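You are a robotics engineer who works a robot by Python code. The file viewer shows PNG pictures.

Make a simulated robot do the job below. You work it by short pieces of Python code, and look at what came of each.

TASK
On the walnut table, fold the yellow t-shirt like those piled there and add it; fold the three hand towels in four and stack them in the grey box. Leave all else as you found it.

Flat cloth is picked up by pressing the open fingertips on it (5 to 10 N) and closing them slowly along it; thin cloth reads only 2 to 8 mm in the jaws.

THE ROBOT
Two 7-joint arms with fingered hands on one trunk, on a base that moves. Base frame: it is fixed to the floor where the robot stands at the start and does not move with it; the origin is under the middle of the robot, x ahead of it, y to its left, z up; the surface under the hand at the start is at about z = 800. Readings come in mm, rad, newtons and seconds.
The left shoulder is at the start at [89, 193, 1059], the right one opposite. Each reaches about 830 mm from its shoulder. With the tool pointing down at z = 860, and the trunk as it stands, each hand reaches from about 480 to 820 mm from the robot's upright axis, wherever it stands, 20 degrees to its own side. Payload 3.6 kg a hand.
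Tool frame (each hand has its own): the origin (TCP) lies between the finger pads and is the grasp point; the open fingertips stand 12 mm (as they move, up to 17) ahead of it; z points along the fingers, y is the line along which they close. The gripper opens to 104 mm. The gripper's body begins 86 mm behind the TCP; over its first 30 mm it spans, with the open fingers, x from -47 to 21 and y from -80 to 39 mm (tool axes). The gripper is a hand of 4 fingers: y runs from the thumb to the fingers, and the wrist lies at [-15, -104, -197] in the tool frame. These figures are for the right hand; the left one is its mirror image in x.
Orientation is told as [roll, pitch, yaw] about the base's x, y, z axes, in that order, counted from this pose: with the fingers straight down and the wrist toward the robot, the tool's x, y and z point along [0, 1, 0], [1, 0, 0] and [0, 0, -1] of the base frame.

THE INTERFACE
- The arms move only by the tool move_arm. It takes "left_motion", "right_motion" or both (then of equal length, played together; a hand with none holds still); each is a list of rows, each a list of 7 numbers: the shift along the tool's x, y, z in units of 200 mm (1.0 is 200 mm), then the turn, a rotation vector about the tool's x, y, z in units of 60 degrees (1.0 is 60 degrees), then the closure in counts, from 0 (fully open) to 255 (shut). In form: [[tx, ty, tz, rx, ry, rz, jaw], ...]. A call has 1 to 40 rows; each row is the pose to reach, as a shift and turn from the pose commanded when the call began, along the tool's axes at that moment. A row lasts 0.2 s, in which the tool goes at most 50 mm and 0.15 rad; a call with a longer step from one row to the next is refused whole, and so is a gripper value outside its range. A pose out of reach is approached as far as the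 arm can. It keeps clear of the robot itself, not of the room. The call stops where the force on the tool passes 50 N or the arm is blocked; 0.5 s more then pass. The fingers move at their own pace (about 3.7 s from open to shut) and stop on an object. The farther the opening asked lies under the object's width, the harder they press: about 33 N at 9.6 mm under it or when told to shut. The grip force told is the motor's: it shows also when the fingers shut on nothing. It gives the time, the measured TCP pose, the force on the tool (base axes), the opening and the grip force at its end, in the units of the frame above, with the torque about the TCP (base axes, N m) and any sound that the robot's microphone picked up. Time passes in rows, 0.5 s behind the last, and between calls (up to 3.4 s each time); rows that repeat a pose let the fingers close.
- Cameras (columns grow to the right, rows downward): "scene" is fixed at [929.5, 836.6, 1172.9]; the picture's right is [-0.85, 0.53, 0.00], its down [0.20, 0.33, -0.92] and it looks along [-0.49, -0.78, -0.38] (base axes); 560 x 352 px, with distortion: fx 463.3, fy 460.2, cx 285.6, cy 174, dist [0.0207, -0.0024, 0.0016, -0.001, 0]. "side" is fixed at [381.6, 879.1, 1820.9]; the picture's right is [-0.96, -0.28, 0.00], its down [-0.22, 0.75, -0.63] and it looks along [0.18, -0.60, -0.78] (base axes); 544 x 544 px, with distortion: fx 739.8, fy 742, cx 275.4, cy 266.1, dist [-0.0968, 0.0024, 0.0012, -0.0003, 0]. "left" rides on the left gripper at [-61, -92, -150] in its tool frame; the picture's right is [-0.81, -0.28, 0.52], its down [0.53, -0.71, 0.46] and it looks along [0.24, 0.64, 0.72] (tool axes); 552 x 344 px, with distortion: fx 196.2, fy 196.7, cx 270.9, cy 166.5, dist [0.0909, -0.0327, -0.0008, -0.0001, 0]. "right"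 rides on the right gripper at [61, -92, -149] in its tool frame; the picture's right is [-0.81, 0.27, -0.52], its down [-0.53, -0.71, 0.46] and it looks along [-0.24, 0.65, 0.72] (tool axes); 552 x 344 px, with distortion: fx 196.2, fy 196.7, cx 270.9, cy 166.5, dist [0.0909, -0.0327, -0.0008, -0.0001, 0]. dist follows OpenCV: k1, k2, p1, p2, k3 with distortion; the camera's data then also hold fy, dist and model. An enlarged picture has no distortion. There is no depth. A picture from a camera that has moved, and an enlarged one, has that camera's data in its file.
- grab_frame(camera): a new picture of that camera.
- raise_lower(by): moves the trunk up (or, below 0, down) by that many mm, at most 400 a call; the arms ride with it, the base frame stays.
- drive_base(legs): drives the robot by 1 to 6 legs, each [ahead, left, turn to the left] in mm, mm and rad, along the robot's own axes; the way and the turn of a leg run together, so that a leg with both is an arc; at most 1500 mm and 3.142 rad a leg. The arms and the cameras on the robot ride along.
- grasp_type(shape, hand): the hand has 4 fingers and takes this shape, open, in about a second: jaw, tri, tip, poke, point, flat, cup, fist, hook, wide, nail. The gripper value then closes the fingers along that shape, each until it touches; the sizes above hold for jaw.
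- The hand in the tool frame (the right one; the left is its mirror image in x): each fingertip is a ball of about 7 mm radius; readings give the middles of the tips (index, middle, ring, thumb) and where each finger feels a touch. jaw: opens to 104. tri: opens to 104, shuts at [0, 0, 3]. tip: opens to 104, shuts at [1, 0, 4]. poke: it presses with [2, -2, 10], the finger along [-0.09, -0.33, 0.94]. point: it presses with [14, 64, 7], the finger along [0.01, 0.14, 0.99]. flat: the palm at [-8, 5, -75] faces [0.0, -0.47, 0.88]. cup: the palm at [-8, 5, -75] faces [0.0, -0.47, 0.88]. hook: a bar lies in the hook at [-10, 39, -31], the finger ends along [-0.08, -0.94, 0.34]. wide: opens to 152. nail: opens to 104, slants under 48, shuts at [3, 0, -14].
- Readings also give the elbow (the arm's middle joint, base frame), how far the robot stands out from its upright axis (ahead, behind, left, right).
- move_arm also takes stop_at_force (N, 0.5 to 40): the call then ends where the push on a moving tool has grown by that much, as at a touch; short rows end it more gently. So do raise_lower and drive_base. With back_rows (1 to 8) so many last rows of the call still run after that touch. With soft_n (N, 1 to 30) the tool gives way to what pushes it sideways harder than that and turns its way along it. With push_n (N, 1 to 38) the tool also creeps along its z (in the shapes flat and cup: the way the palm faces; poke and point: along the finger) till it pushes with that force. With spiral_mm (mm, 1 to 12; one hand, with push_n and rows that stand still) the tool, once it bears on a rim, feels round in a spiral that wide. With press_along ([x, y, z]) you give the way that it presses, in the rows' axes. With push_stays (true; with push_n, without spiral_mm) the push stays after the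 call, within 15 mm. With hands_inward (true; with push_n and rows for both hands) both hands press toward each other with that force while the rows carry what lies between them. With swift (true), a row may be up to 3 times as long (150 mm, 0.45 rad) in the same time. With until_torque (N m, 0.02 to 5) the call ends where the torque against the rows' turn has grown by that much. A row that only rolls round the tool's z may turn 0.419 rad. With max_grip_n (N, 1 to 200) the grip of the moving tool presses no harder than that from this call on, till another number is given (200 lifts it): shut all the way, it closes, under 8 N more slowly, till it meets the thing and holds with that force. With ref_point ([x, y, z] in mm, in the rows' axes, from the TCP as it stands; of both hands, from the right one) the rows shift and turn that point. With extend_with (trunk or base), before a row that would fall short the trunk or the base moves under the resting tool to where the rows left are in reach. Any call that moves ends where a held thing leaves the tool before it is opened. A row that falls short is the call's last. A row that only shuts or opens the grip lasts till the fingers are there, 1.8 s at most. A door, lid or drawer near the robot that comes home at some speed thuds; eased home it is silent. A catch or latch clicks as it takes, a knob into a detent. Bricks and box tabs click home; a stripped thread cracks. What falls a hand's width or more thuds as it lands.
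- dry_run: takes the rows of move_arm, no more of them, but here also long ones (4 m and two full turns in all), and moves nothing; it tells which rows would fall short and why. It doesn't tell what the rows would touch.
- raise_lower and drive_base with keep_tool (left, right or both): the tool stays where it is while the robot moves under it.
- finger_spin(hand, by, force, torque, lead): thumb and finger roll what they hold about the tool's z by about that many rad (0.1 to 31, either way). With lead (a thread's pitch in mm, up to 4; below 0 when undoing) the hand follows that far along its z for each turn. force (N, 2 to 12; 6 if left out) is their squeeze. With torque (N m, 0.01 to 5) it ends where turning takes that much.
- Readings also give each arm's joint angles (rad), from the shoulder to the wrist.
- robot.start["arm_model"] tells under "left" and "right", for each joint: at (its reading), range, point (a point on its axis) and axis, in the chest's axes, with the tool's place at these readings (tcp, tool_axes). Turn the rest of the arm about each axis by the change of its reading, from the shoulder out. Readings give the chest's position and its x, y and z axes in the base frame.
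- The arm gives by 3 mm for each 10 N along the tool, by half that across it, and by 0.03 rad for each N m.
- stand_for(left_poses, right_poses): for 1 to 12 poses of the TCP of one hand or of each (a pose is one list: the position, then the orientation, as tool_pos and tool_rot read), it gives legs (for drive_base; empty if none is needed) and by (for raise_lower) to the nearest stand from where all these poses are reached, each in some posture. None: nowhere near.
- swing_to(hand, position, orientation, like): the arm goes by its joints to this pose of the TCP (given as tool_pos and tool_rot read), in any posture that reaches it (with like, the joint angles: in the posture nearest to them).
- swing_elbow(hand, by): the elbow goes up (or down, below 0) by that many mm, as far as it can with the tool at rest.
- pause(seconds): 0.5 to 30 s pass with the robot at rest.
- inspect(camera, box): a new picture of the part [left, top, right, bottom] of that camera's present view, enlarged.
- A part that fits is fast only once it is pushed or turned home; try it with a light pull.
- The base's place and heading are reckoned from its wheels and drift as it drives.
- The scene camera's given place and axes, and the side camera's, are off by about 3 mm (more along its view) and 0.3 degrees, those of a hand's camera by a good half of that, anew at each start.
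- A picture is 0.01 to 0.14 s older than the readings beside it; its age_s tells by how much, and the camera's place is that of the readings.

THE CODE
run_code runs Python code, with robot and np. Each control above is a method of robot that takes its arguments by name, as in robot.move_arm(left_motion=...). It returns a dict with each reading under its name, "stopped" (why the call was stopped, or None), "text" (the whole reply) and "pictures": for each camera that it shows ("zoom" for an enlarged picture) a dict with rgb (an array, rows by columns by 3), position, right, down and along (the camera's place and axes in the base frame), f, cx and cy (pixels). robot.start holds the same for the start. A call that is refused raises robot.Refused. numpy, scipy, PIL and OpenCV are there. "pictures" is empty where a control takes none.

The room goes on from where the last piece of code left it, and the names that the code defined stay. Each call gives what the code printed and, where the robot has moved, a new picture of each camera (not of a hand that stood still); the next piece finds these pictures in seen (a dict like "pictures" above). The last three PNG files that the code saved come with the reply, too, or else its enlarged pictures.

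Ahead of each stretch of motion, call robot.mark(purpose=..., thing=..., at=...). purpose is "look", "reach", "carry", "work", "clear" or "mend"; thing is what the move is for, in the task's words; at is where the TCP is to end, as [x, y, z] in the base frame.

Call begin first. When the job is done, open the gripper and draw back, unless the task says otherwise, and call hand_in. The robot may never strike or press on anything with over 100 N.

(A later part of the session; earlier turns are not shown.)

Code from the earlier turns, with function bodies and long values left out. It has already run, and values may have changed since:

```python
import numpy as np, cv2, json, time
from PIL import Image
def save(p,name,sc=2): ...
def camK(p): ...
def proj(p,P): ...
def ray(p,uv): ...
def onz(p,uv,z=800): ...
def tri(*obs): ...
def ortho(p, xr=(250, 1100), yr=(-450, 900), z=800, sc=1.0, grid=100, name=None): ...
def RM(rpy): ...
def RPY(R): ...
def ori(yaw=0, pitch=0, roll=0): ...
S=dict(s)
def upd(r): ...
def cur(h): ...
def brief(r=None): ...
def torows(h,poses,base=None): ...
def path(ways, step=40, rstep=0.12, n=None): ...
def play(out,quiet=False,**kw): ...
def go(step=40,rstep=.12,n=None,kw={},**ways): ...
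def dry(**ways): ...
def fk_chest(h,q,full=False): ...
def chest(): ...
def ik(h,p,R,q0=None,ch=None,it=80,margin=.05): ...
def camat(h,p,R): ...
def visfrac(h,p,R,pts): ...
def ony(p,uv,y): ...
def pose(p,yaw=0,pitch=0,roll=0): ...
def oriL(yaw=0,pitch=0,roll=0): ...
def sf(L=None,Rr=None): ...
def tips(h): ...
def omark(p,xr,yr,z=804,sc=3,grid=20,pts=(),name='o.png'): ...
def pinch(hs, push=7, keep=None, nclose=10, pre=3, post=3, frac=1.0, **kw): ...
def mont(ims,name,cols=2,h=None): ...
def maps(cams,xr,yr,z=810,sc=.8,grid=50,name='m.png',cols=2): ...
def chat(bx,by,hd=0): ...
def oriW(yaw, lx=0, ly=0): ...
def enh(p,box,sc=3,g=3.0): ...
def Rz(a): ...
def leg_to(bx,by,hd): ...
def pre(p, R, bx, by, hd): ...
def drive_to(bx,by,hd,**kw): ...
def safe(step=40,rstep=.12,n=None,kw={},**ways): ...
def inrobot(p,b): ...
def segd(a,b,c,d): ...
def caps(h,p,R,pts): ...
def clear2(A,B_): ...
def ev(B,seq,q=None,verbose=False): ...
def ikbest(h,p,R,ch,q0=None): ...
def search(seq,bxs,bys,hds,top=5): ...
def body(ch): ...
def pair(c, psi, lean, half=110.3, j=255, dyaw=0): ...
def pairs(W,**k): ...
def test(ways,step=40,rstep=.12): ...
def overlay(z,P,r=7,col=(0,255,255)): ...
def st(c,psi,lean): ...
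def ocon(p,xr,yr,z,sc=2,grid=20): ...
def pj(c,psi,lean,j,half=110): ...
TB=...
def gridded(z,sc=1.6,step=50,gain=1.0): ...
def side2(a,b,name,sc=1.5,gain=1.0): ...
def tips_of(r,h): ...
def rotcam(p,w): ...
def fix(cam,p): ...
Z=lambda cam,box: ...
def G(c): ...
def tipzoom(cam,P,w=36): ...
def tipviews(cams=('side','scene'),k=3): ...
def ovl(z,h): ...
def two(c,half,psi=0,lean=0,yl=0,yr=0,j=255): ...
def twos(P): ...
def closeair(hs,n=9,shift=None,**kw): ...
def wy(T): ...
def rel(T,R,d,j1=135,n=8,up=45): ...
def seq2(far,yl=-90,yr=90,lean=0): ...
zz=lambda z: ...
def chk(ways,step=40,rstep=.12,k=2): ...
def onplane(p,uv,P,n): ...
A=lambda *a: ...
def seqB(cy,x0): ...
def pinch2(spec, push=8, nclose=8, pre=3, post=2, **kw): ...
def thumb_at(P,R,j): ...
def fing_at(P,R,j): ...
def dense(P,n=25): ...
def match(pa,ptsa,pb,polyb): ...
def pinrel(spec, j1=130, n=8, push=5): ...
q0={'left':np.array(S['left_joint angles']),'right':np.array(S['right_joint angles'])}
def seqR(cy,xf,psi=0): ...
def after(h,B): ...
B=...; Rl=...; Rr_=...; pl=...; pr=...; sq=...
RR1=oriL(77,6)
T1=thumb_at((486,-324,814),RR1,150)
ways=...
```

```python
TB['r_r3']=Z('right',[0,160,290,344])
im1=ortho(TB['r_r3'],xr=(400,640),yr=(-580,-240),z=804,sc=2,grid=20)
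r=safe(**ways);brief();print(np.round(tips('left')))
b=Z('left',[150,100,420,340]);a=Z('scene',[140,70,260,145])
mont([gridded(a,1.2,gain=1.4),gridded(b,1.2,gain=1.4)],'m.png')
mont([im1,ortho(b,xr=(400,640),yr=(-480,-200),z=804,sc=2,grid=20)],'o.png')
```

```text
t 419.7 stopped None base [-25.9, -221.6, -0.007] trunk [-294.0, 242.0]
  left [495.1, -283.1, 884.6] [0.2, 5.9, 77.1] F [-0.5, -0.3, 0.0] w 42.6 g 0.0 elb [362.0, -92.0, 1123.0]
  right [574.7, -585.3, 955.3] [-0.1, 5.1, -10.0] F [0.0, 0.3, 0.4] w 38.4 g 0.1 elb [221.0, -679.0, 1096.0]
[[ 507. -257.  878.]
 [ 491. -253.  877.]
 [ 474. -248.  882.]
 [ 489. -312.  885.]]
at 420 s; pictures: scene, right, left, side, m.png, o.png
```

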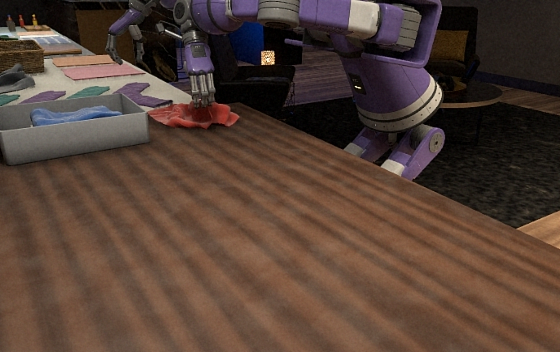

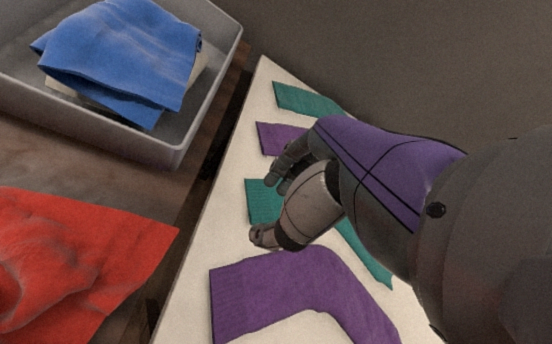

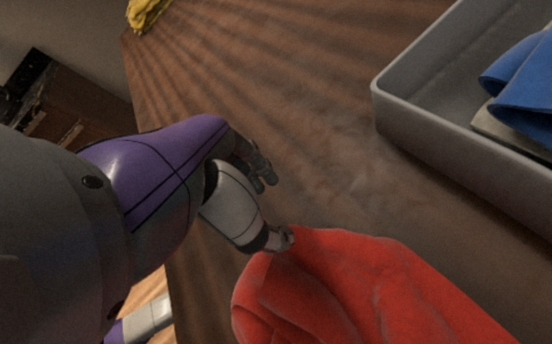

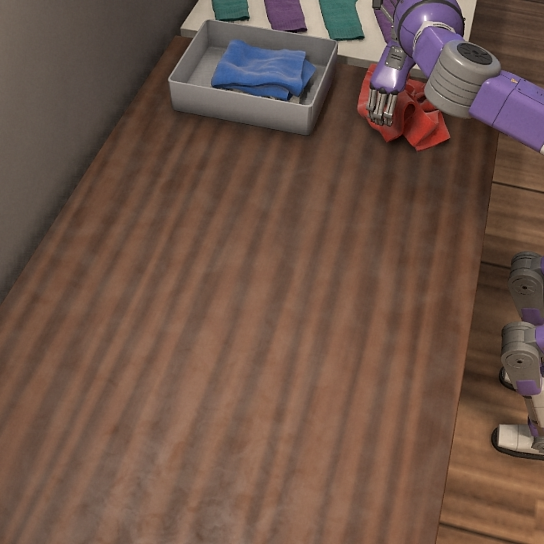

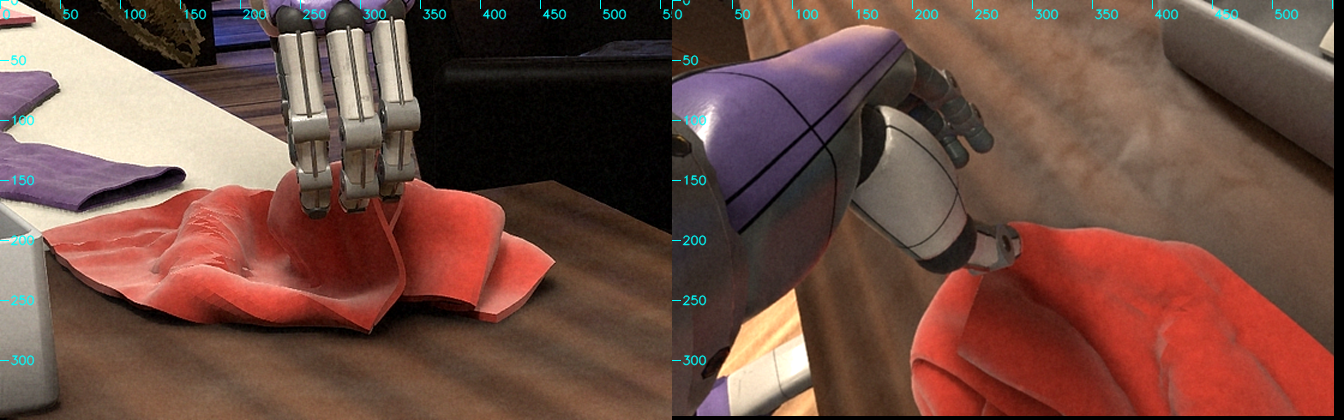

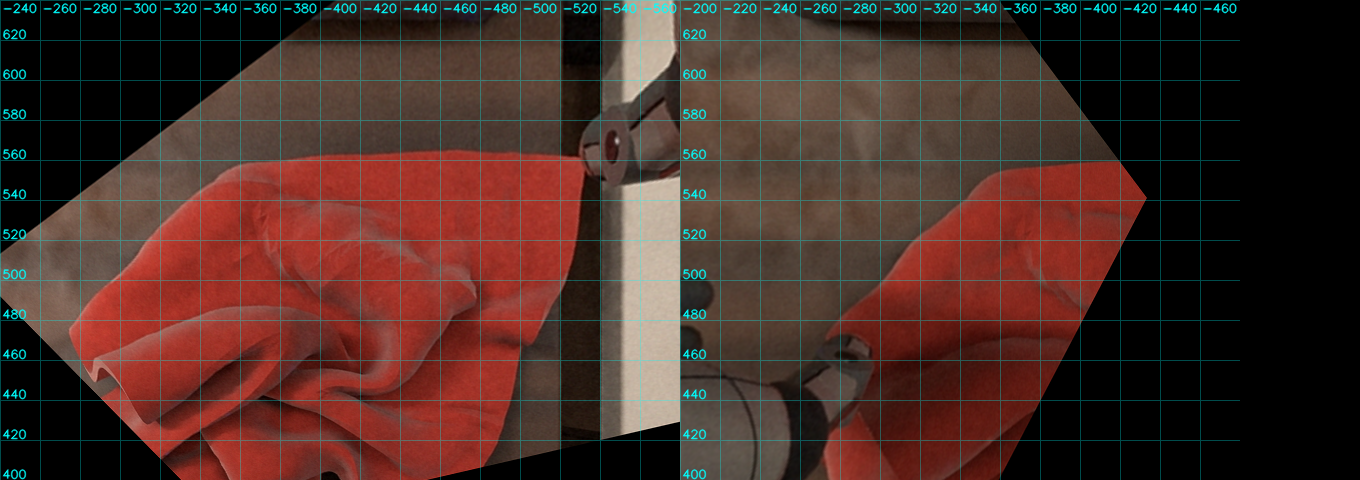

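```python
T1=thumb_at((484,-328,815),RR1,142)
robot.mark(purpose='reach',thing='red hand towel',at=list(T1))
r=safe(step=18,left=[(T1+A(2,6,30),RR1,142),(T1+A(0,0,1),RR1,142)]);brief();print(np.round(tips('left')))
b=Z('left',[190,130,360,300]);a=Z('scene',[160,85,250,145]);d=Z('side',[350,80,440,170])
mont([gridded(a,1.2,gain=1.4),gridded(b,1.2,gain=1.4),gridded(d,1,gain=1.4)],'m.png')
```

```text
t 421.2 stopped None base [-25.9, -221.6, -0.007] trunk [-294.0, 242.0]
  left [491.6, -298.7, 815.3] [-0.3, 6.1, 77.0] F [-0.2, -0.2, 1.3] w 44.4 g 0.1 elb [364.0, -105.0, 1064.0]
  right [574.3, -585.5, 954.8] [-0.1, 5.0, -10.1] F [0.1, -0.2, 0.1] w 38.4 g 0.0 elb [220.0, -679.0, 1096.0]
[[ 505. -272.  808.]
 [ 488. -268.  808.]
 [ 470. -261.  812.]
 [ 485. -329.  815.]]
at 421 s; pictures: scene, left, side, m.png
```

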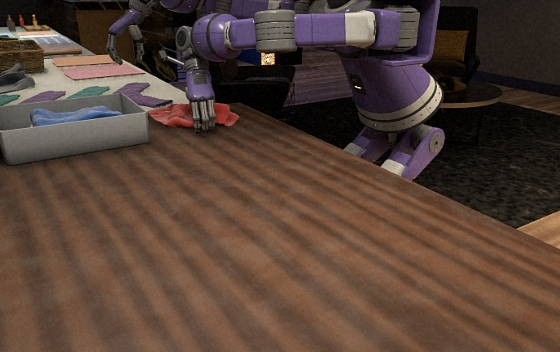

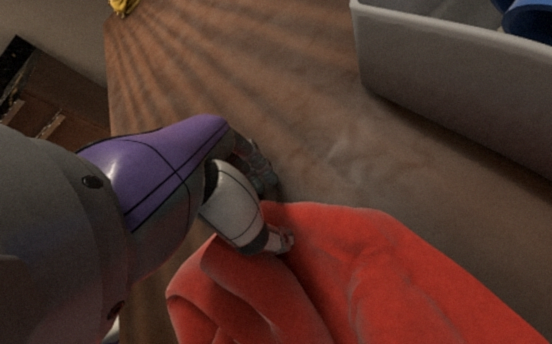

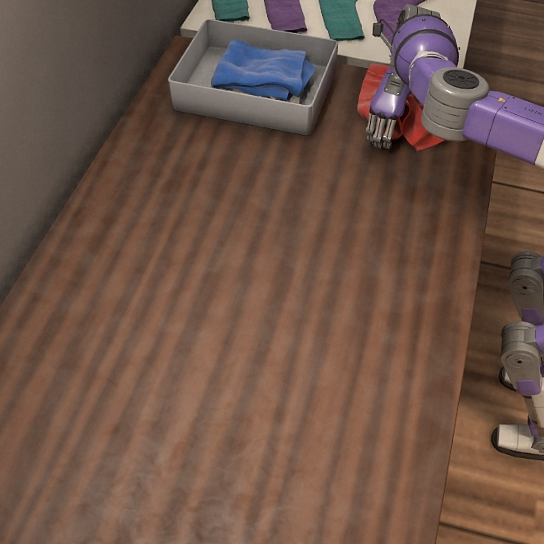

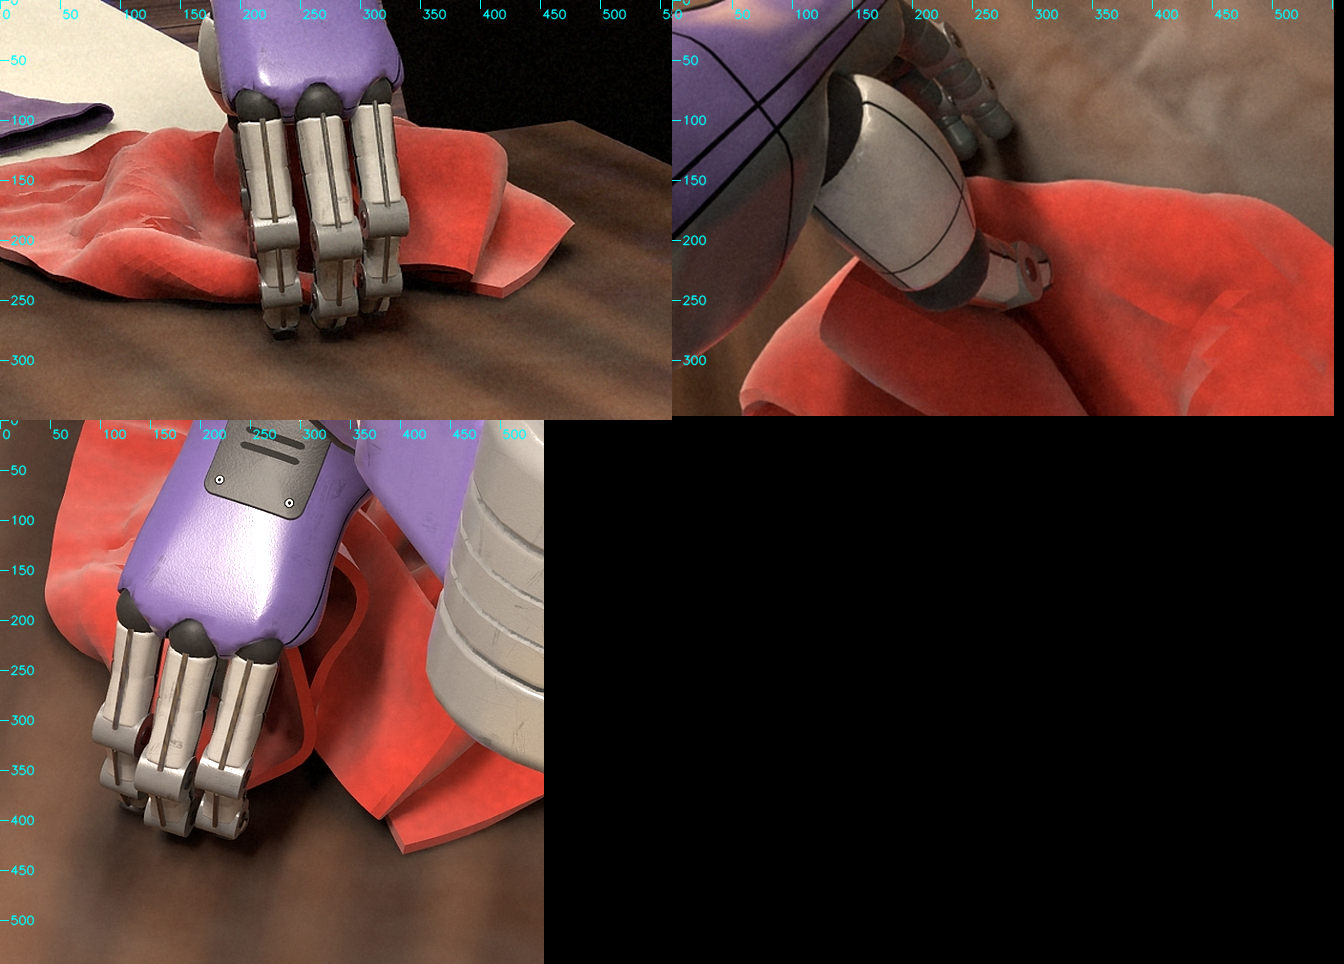

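```python
p,R=cur('left');d_=R[:,1].copy();d_[2]=0;d_/=np.linalg.norm(d_)
o=[(p-zz(1),oriL(77,4),142),(p-zz(2),oriL(77,3),142),(p-zz(2),oriL(77,3),142)]
for i in range(1,9):
    u=i/8;o.append((p-zz(2)-d_*15*u,oriL(77,3+5*u),142+113*u))
o+=[o[-1]]*2
r=play({'left':o},quiet=True,push_n=7,max_grip_n=15);brief();print(np.round(tips('left')))
b=Z('left',[190,130,360,300]);a=Z('scene',[160,85,250,145]);d=Z('side',[350,80,440,170])
mont([gridded(a,1.2,gain=1.4),gridded(b,1.2,gain=1.4),gridded(d,1,gain=1.4)],'m.png')
```

```text
t 424.5 stopped None base [-25.9, -221.6, -0.007] trunk [-294.0, 242.0]
  left [488.8, -312.0, 812.6] [0.1, 7.7, 77.2] F [1.3, 2.2, 7.4] w 13.1 g 15.1 elb [362.0, -113.0, 1060.0]
  right [574.1, -585.3, 955.6] [-0.1, 5.0, -10.1] F [0.0, -0.2, -0.2] w 38.4 g 0.1 elb [220.0, -679.0, 1096.0]
[[ 497. -302.  808.]
 [ 480. -298.  808.]
 [ 463. -297.  810.]
 [ 488. -318.  814.]]
at 424 s; pictures: scene, left, side, m.png
```

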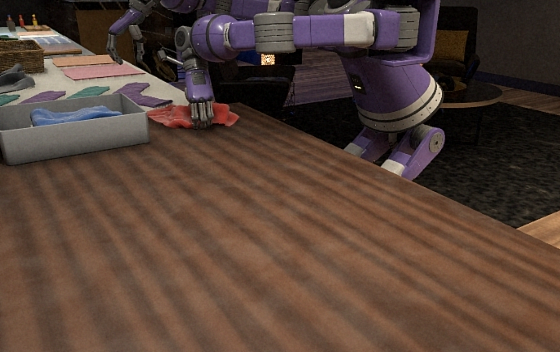

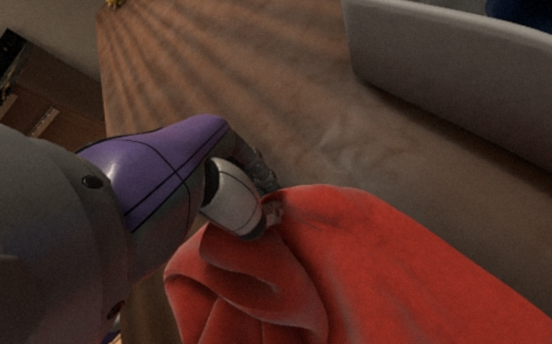

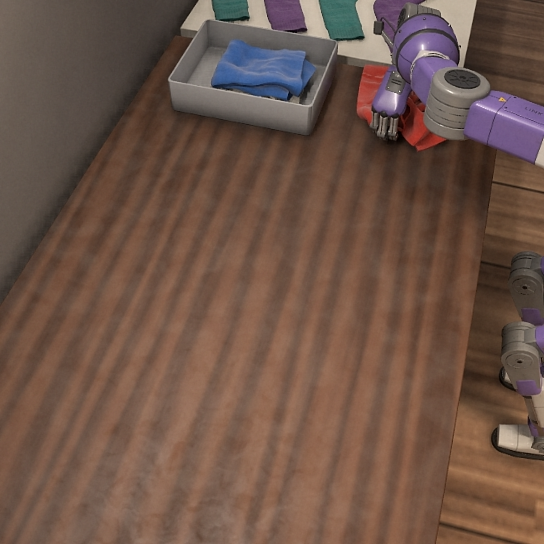

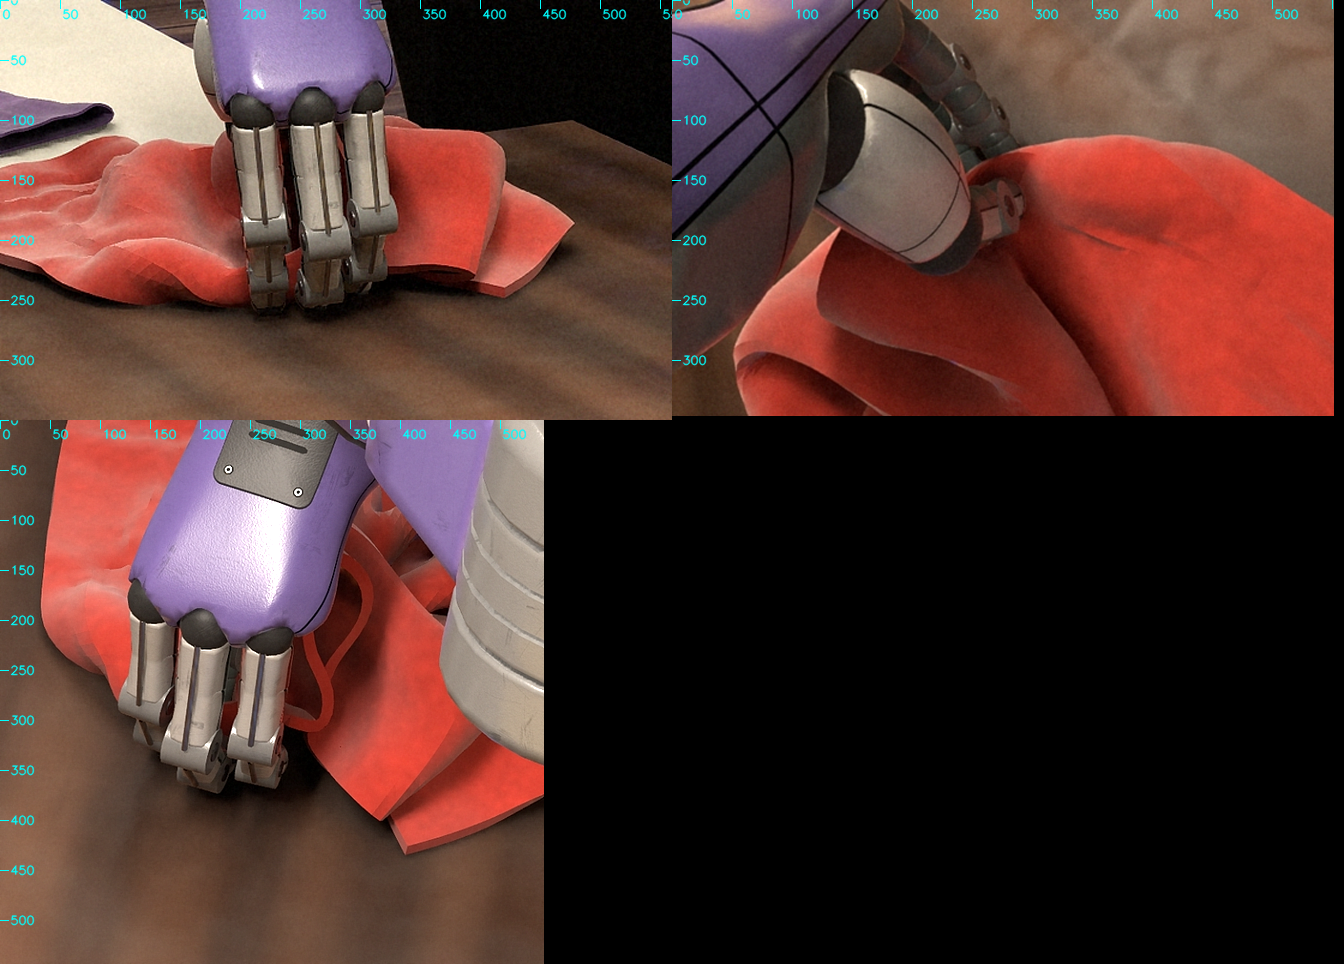

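```python
robot.mark(purpose='reach',thing='red hand towel',at=[548,-497,855])
ways=dict(left=[((500,-312,850),oriL(68,6),255),((530,-305,872),oriL(30,4),255),((545,-298,872),oriL(-2,3),255),((545,-298,872),oriL(-4,3),255)],
          right=[((574,-582,952),oriL(-9,5),158),((565,-555,935),oriL(-6,5),155),((552,-508,890),oriL(-1,5),152),((549,-497,858),oriL(0,5),150)])
print(chk(ways))
r=safe(**ways);brief();print(np.round(tips('right')))
b=Z('left',[200,60,552,340]);a=Z('scene',[130,70,260,150]);c=Z('right',[60,120,360,340])
mont([gridded(a,1.2,gain=1.4),gridded(b,1.2,gain=1.4),gridded(c,1.2,gain=1.4)],'m.png')
mont([ortho(c,xr=(460,640),yr=(-580,-400),z=805,sc=3,grid=20),ortho(b,xr=(460,640),yr=(-580,-400),z=805,sc=3,grid=20)],'o.png')
```

```text
(14, (0, 29, 983), 'every row is in reach\nleft fingertips at the last pose, as now bent (base frame): [[555.0, -306.0, 865.0], [557.0, -290.0, 865.0], [555.0, -272.0, 867.0], [538.0, -299.0, 869.0]]\nright fingertips at the last pose, as now bent (base frame): [[576.0, -491.0, 851.0], [575.0, -508.0, 851.0], [577.0, -525.0, 855.0], [523.0, -497.0, 857.0]]')
t 427.8 stopped None base [-25.9, -221.6, -0.007] trunk [-294.0, 242.0]
  left [544.3, -299.4, 868.3] [-0.3, 3.0, -4.3] F [-0.3, 0.0, 0.1] w 8.3 g 14.7 elb [371.0, 0.0, 1098.0]
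  right [549.1, -496.8, 857.6] [0.0, 5.1, -0.1] F [0.3, 0.3, 0.3] w 40.7 g 0.1 elb [225.0, -678.0, 1066.0]
[[ 577. -491.  852.]
 [ 577. -508.  851.]
 [ 578. -525.  855.]
 [ 520. -497.  858.]]
at 428 s; pictures: scene, right, left, side, m.png, o.png
```

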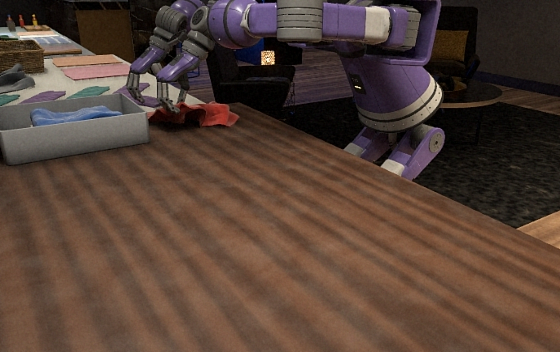

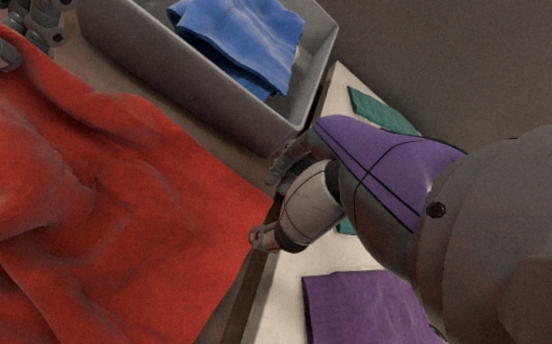

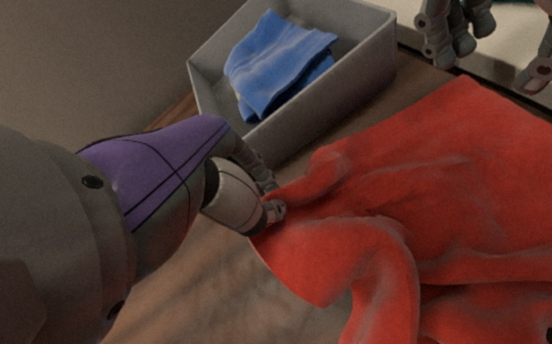

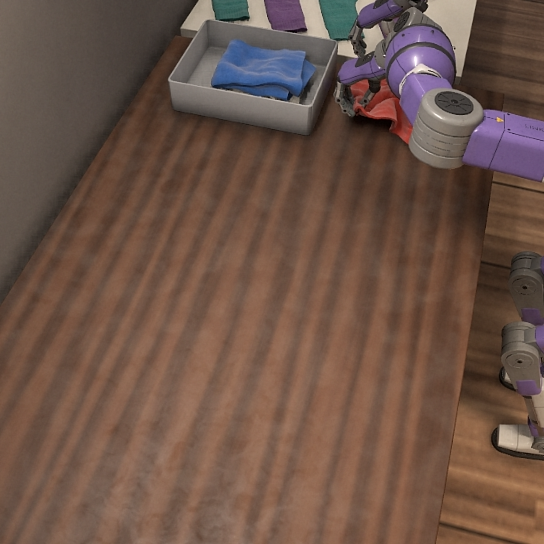

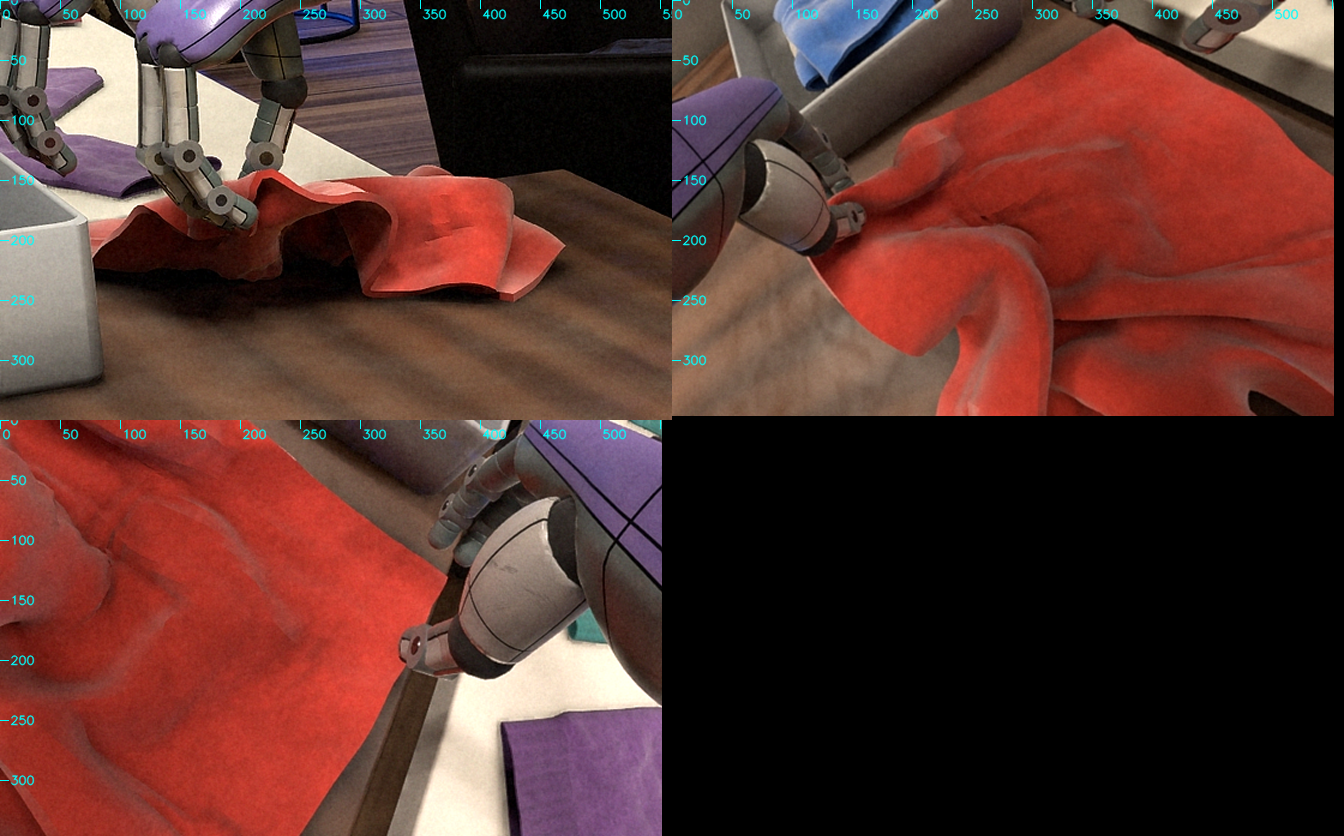

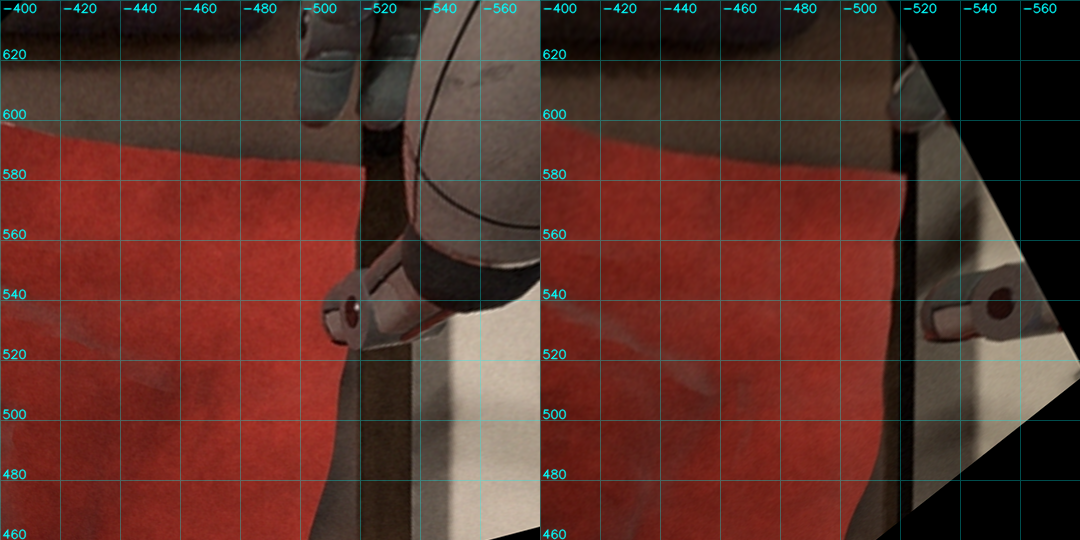

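```python
Rg=oriL(2,4);T=thumb_at((545,-491,813),Rg,161)
robot.mark(purpose='reach',thing='red hand towel',at=list(T))
r=safe(step=16,right=[(T+A(-3,0,22),Rg,161),(T+zz(1),Rg,161)]);print(np.round(tips('right')))
r=pinch2({'right':(-.8,3)},push=7,nclose=8,pre=2,post=2,max_grip_n=15);print(np.round(tips('right')))
b=Z('left',[380,0,552,160]);c=Z('right',[150,130,350,300])
mont([gridded(b,1.2,gain=1.5),gridded(c,1.2,gain=1.5)],'m.png')
```

```text
[[ 598. -483.  808.]
 [ 599. -500.  809.]
 [ 600. -517.  813.]
 [ 545. -491.  813.]]
t 431.9 stopped None base [-25.9, -221.6, -0.007] trunk [-294.0, 242.0]
  left [544.1, -299.4, 868.5] [-0.3, 2.9, -4.3] F [-0.5, -0.1, 0.0] w 8.3 g 15.3 elb [371.0, 0.0, 1098.0]
  right [560.3, -490.3, 811.6] [0.3, 6.4, 1.9] F [2.4, -0.2, 7.0] w 9.0 g 15.0 elb [239.0, -668.0, 1048.0]
[[ 569. -485.  807.]
 [ 569. -501.  807.]
 [ 568. -517.  811.]
 [ 560. -490.  813.]]
at 432 s; pictures: scene, right, side, m.png
```

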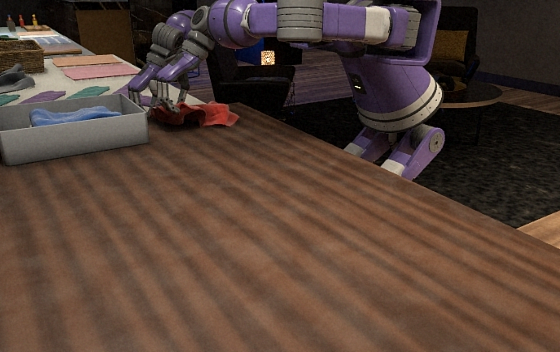

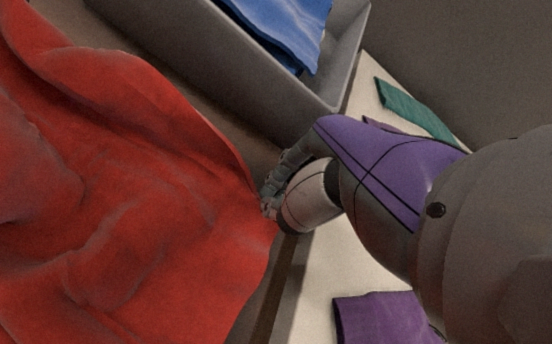

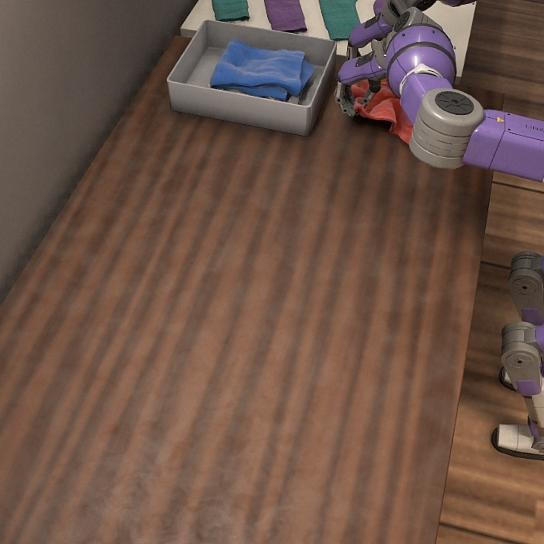

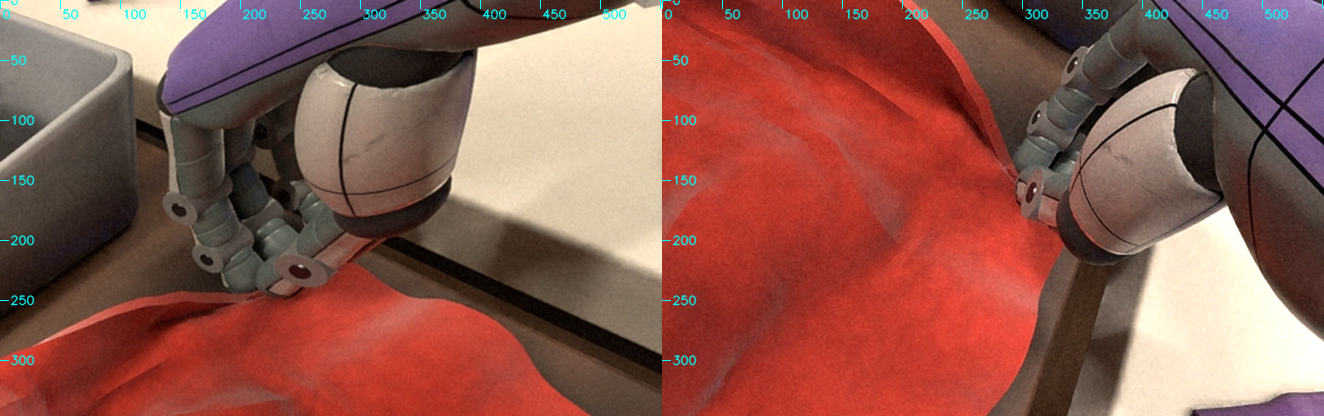

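```python
print(r['text'].split('right_shape')[1][:260])
b=Z('left',[420,70,500,125]);c=Z('right',[235,180,305,240])
mont([gridded(b,1.2,gain=1.6),gridded(c,1.2,gain=1.8)],'m.png')
Image.fromarray(ortho(Z('side',[160,10,350,140]),xr=(600,990),yr=(-530,-220),z=877,sc=2,grid=20)).save('o.png')
```

```text
: jaw
right_fingertips: [[4.6, 9.8, 3.5], [-10.5, 8.8, 3.4], [-27.2, 6.7, 0.0], [0.7, -0.8, -1.0]]
right_touch: [[8.4, 9.1, 10.1], -, -, -]
right_joint angles: [2.08, 1.04, -1.593, 1.728, 1.152, -1.063, 0.763]
right_elbow: [239.0, -668.0, 1048.0]
right joints
at 432 s; pictures: m.png, o.png
```

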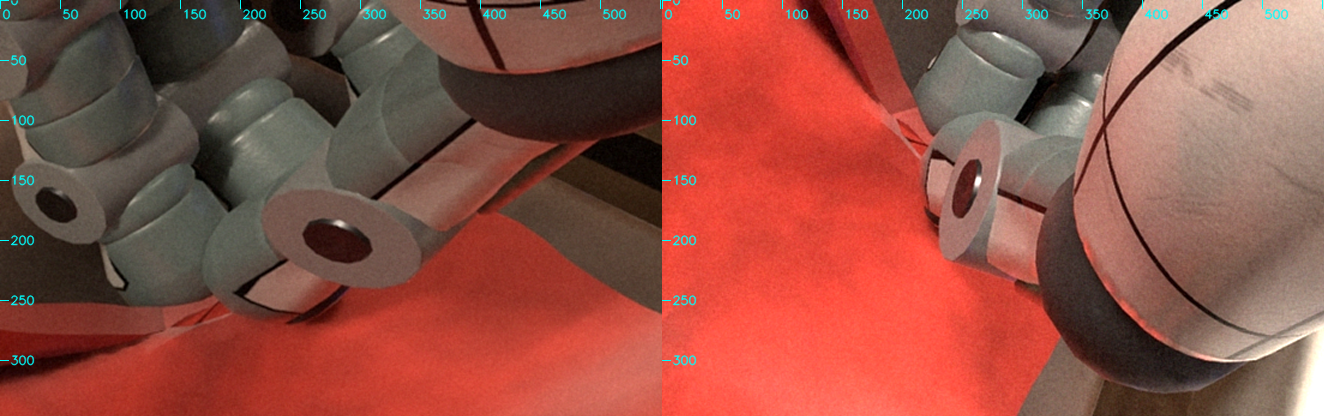

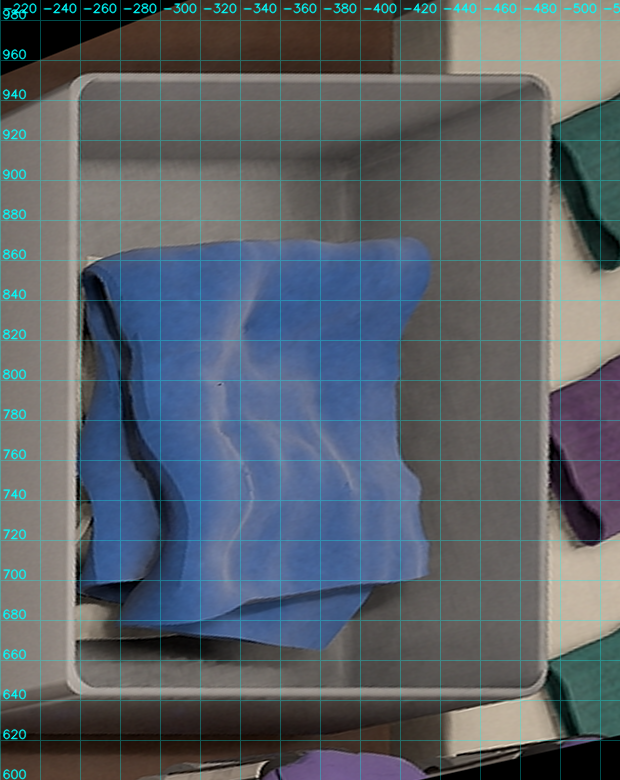

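```python
robot.mark(purpose='mend',thing='red hand towel',at=[550,-490,822])
Rg=oriL(2,1.5)
r=play(path(dict(right=[((560,-490,824),oriL(2,4),225),((554,-490,826),Rg,158)]),n=7),quiet=True);brief()
b=Z('left',[380,0,552,160]);c=Z('right',[150,130,350,300])
mont([gridded(b,1.2,gain=1.5),gridded(c,1.2,gain=1.5)],'m.png')
mont([ortho(c,xr=(480,620),yr=(-560,-420),z=805,sc=4,grid=20),ortho(b,xr=(480,620),yr=(-560,-420),z=805,sc=4,grid=20)],'o.png')
```

```text
t 433.8 stopped None base [-25.9, -221.6, -0.007] trunk [-294.0, 242.0]
  left [544.3, -299.5, 868.4] [-0.3, 3.0, -4.3] F [-0.1, -0.1, 0.1] w 8.3 g 14.8 elb [371.0, 0.0, 1098.0]
  right [552.1, -489.8, 821.7] [-0.4, 1.9, 2.3] F [0.4, 0.0, 0.2] w 38.0 g 0.2 elb [223.0, -679.0, 1048.0]
at 434 s; pictures: scene, right, side, m.png, o.png
```

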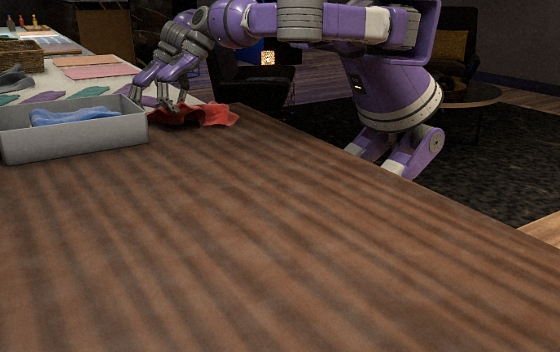

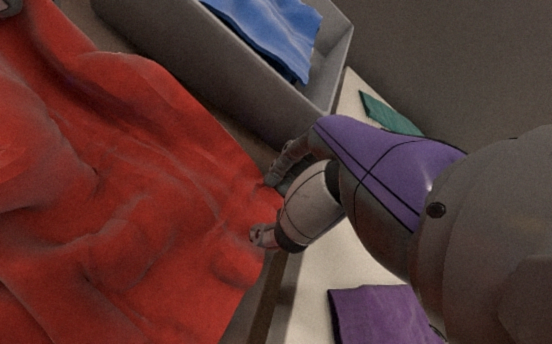

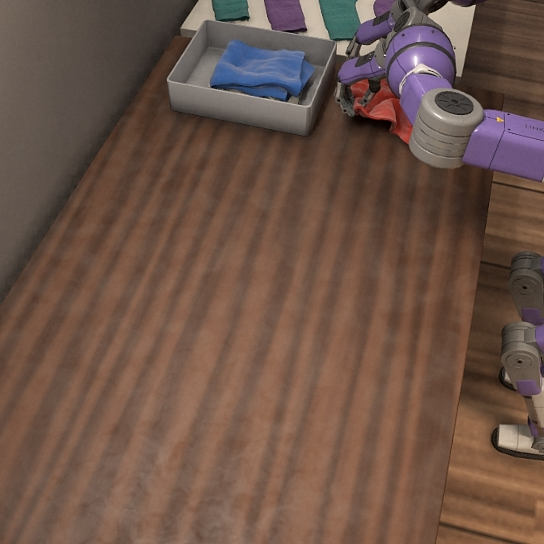

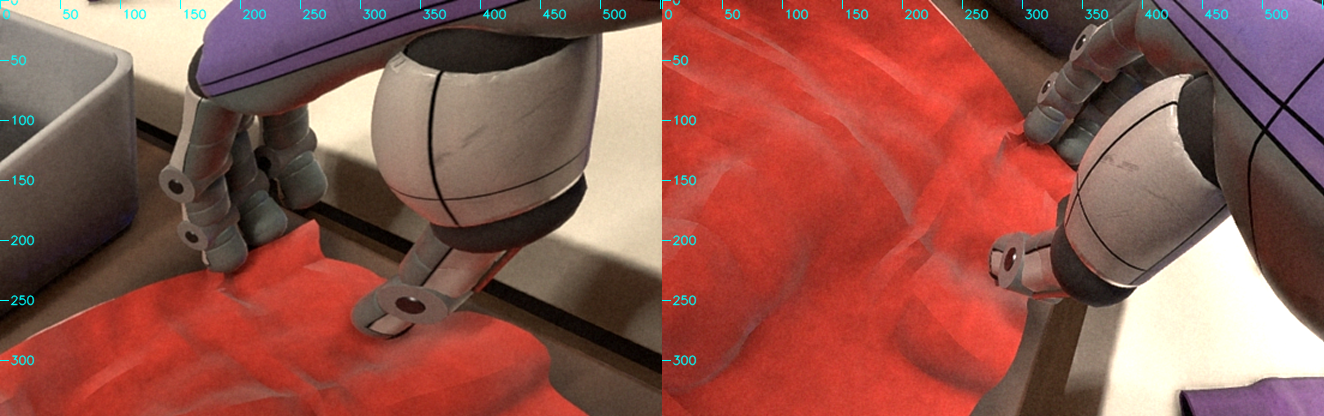

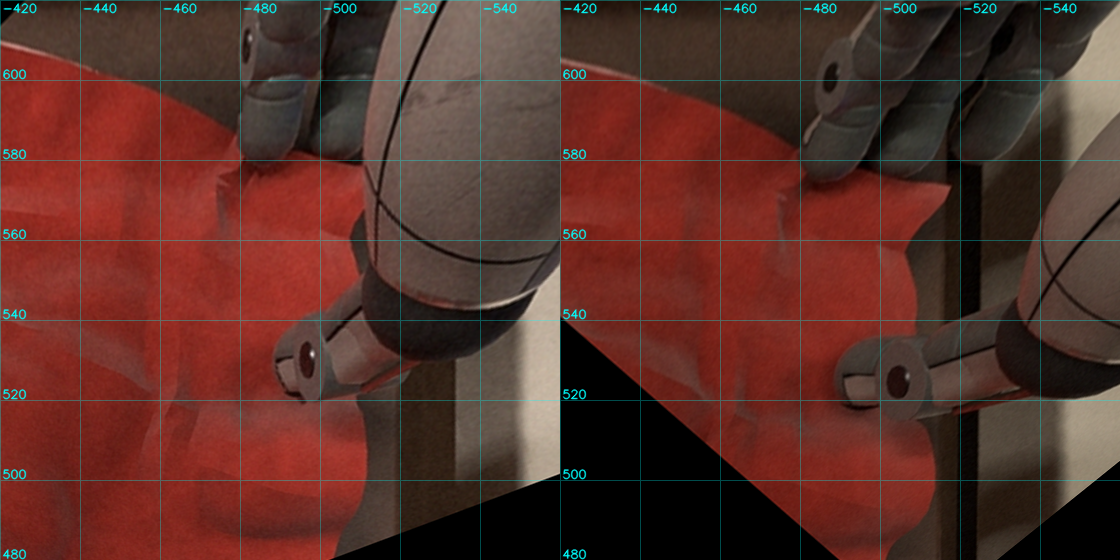

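```python
Rg=oriL(-4,1.5);T=thumb_at((538,-483,812),Rg,150)
r=safe(step=9,right=[(T+A(0,0,10),Rg,150),(T+zz(0.5),Rg,150)]);print(np.round(tips('right')));brief()
b=Z('left',[380,0,552,160]);c=Z('right',[150,130,350,300])
mont([gridded(b,1.2,gain=1.5),gridded(c,1.2,gain=1.5)],'m.png')
```

```text
[[ 595. -481.  810.]
 [ 594. -499.  810.]
 [ 593. -515.  814.]
 [ 538. -483.  812.]]
t 435.3 stopped None base [-25.9, -221.6, -0.007] trunk [-294.0, 242.0]
  left [544.2, -299.6, 868.5] [-0.3, 3.0, -4.3] F [-0.5, 0.0, 0.0] w 8.3 g 15.2 elb [371.0, 0.0, 1098.0]
  right [567.0, -485.3, 814.2] [0.1, 1.8, -4.1] F [0.0, 0.0, 1.0] w 42.1 g 0.1 elb [239.0, -668.0, 1043.0]
at 435 s; pictures: scene, right, side, m.png
```

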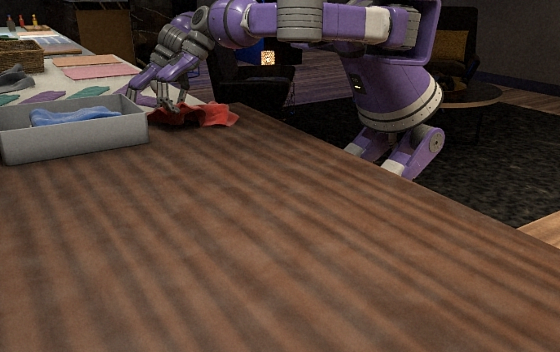

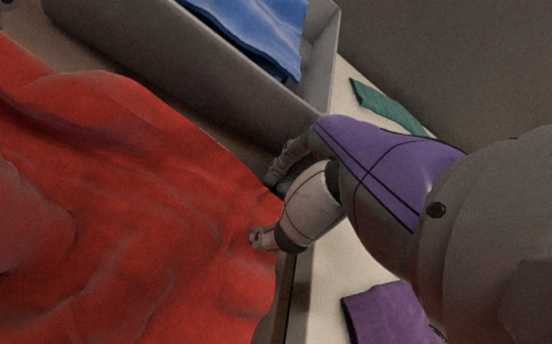

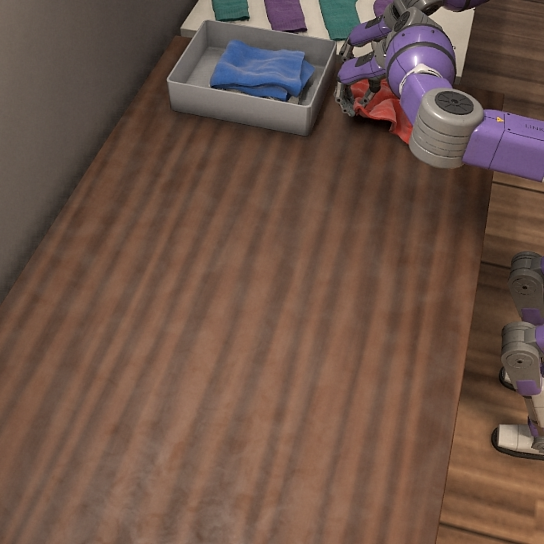

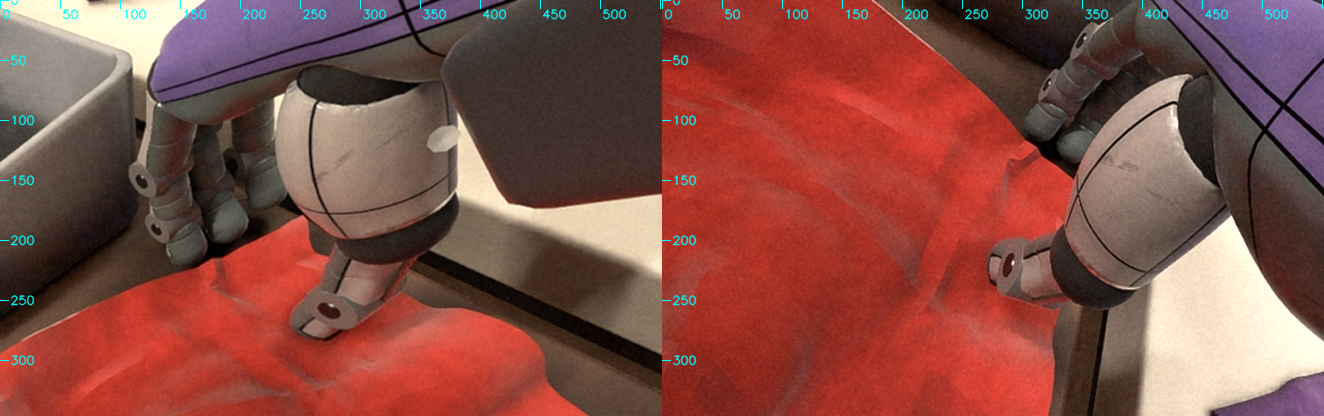

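```python
r=pinch2({'right':(-.85,4)},push=8,nclose=9,pre=3,post=2,max_grip_n=15);print(np.round(tips('right')))
b=Z('left',[400,40,520,140]);c=Z('right',[210,160,330,260])
mont([gridded(b,1.2,gain=1.6),gridded(c,1.2,gain=1.7)],'m.png')
```

```text
t 438.6 stopped None base [-25.9, -221.6, -0.007] trunk [-294.0, 242.0]
  left [544.1, -299.4, 868.6] [-0.3, 2.9, -4.3] F [-0.4, 0.0, -0.1] w 8.3 g 14.8 elb [371.0, 0.0, 1098.0]
  right [553.0, -483.6, 812.4] [0.3, 5.0, -4.2] F [3.2, 0.3, 8.3] w 11.5 g 14.8 elb [237.0, -669.0, 1043.0]
[[ 565. -478.  808.]
 [ 564. -495.  808.]
 [ 559. -512.  812.]
 [ 546. -481.  812.]]
at 439 s; pictures: scene, right, side, m.png
```

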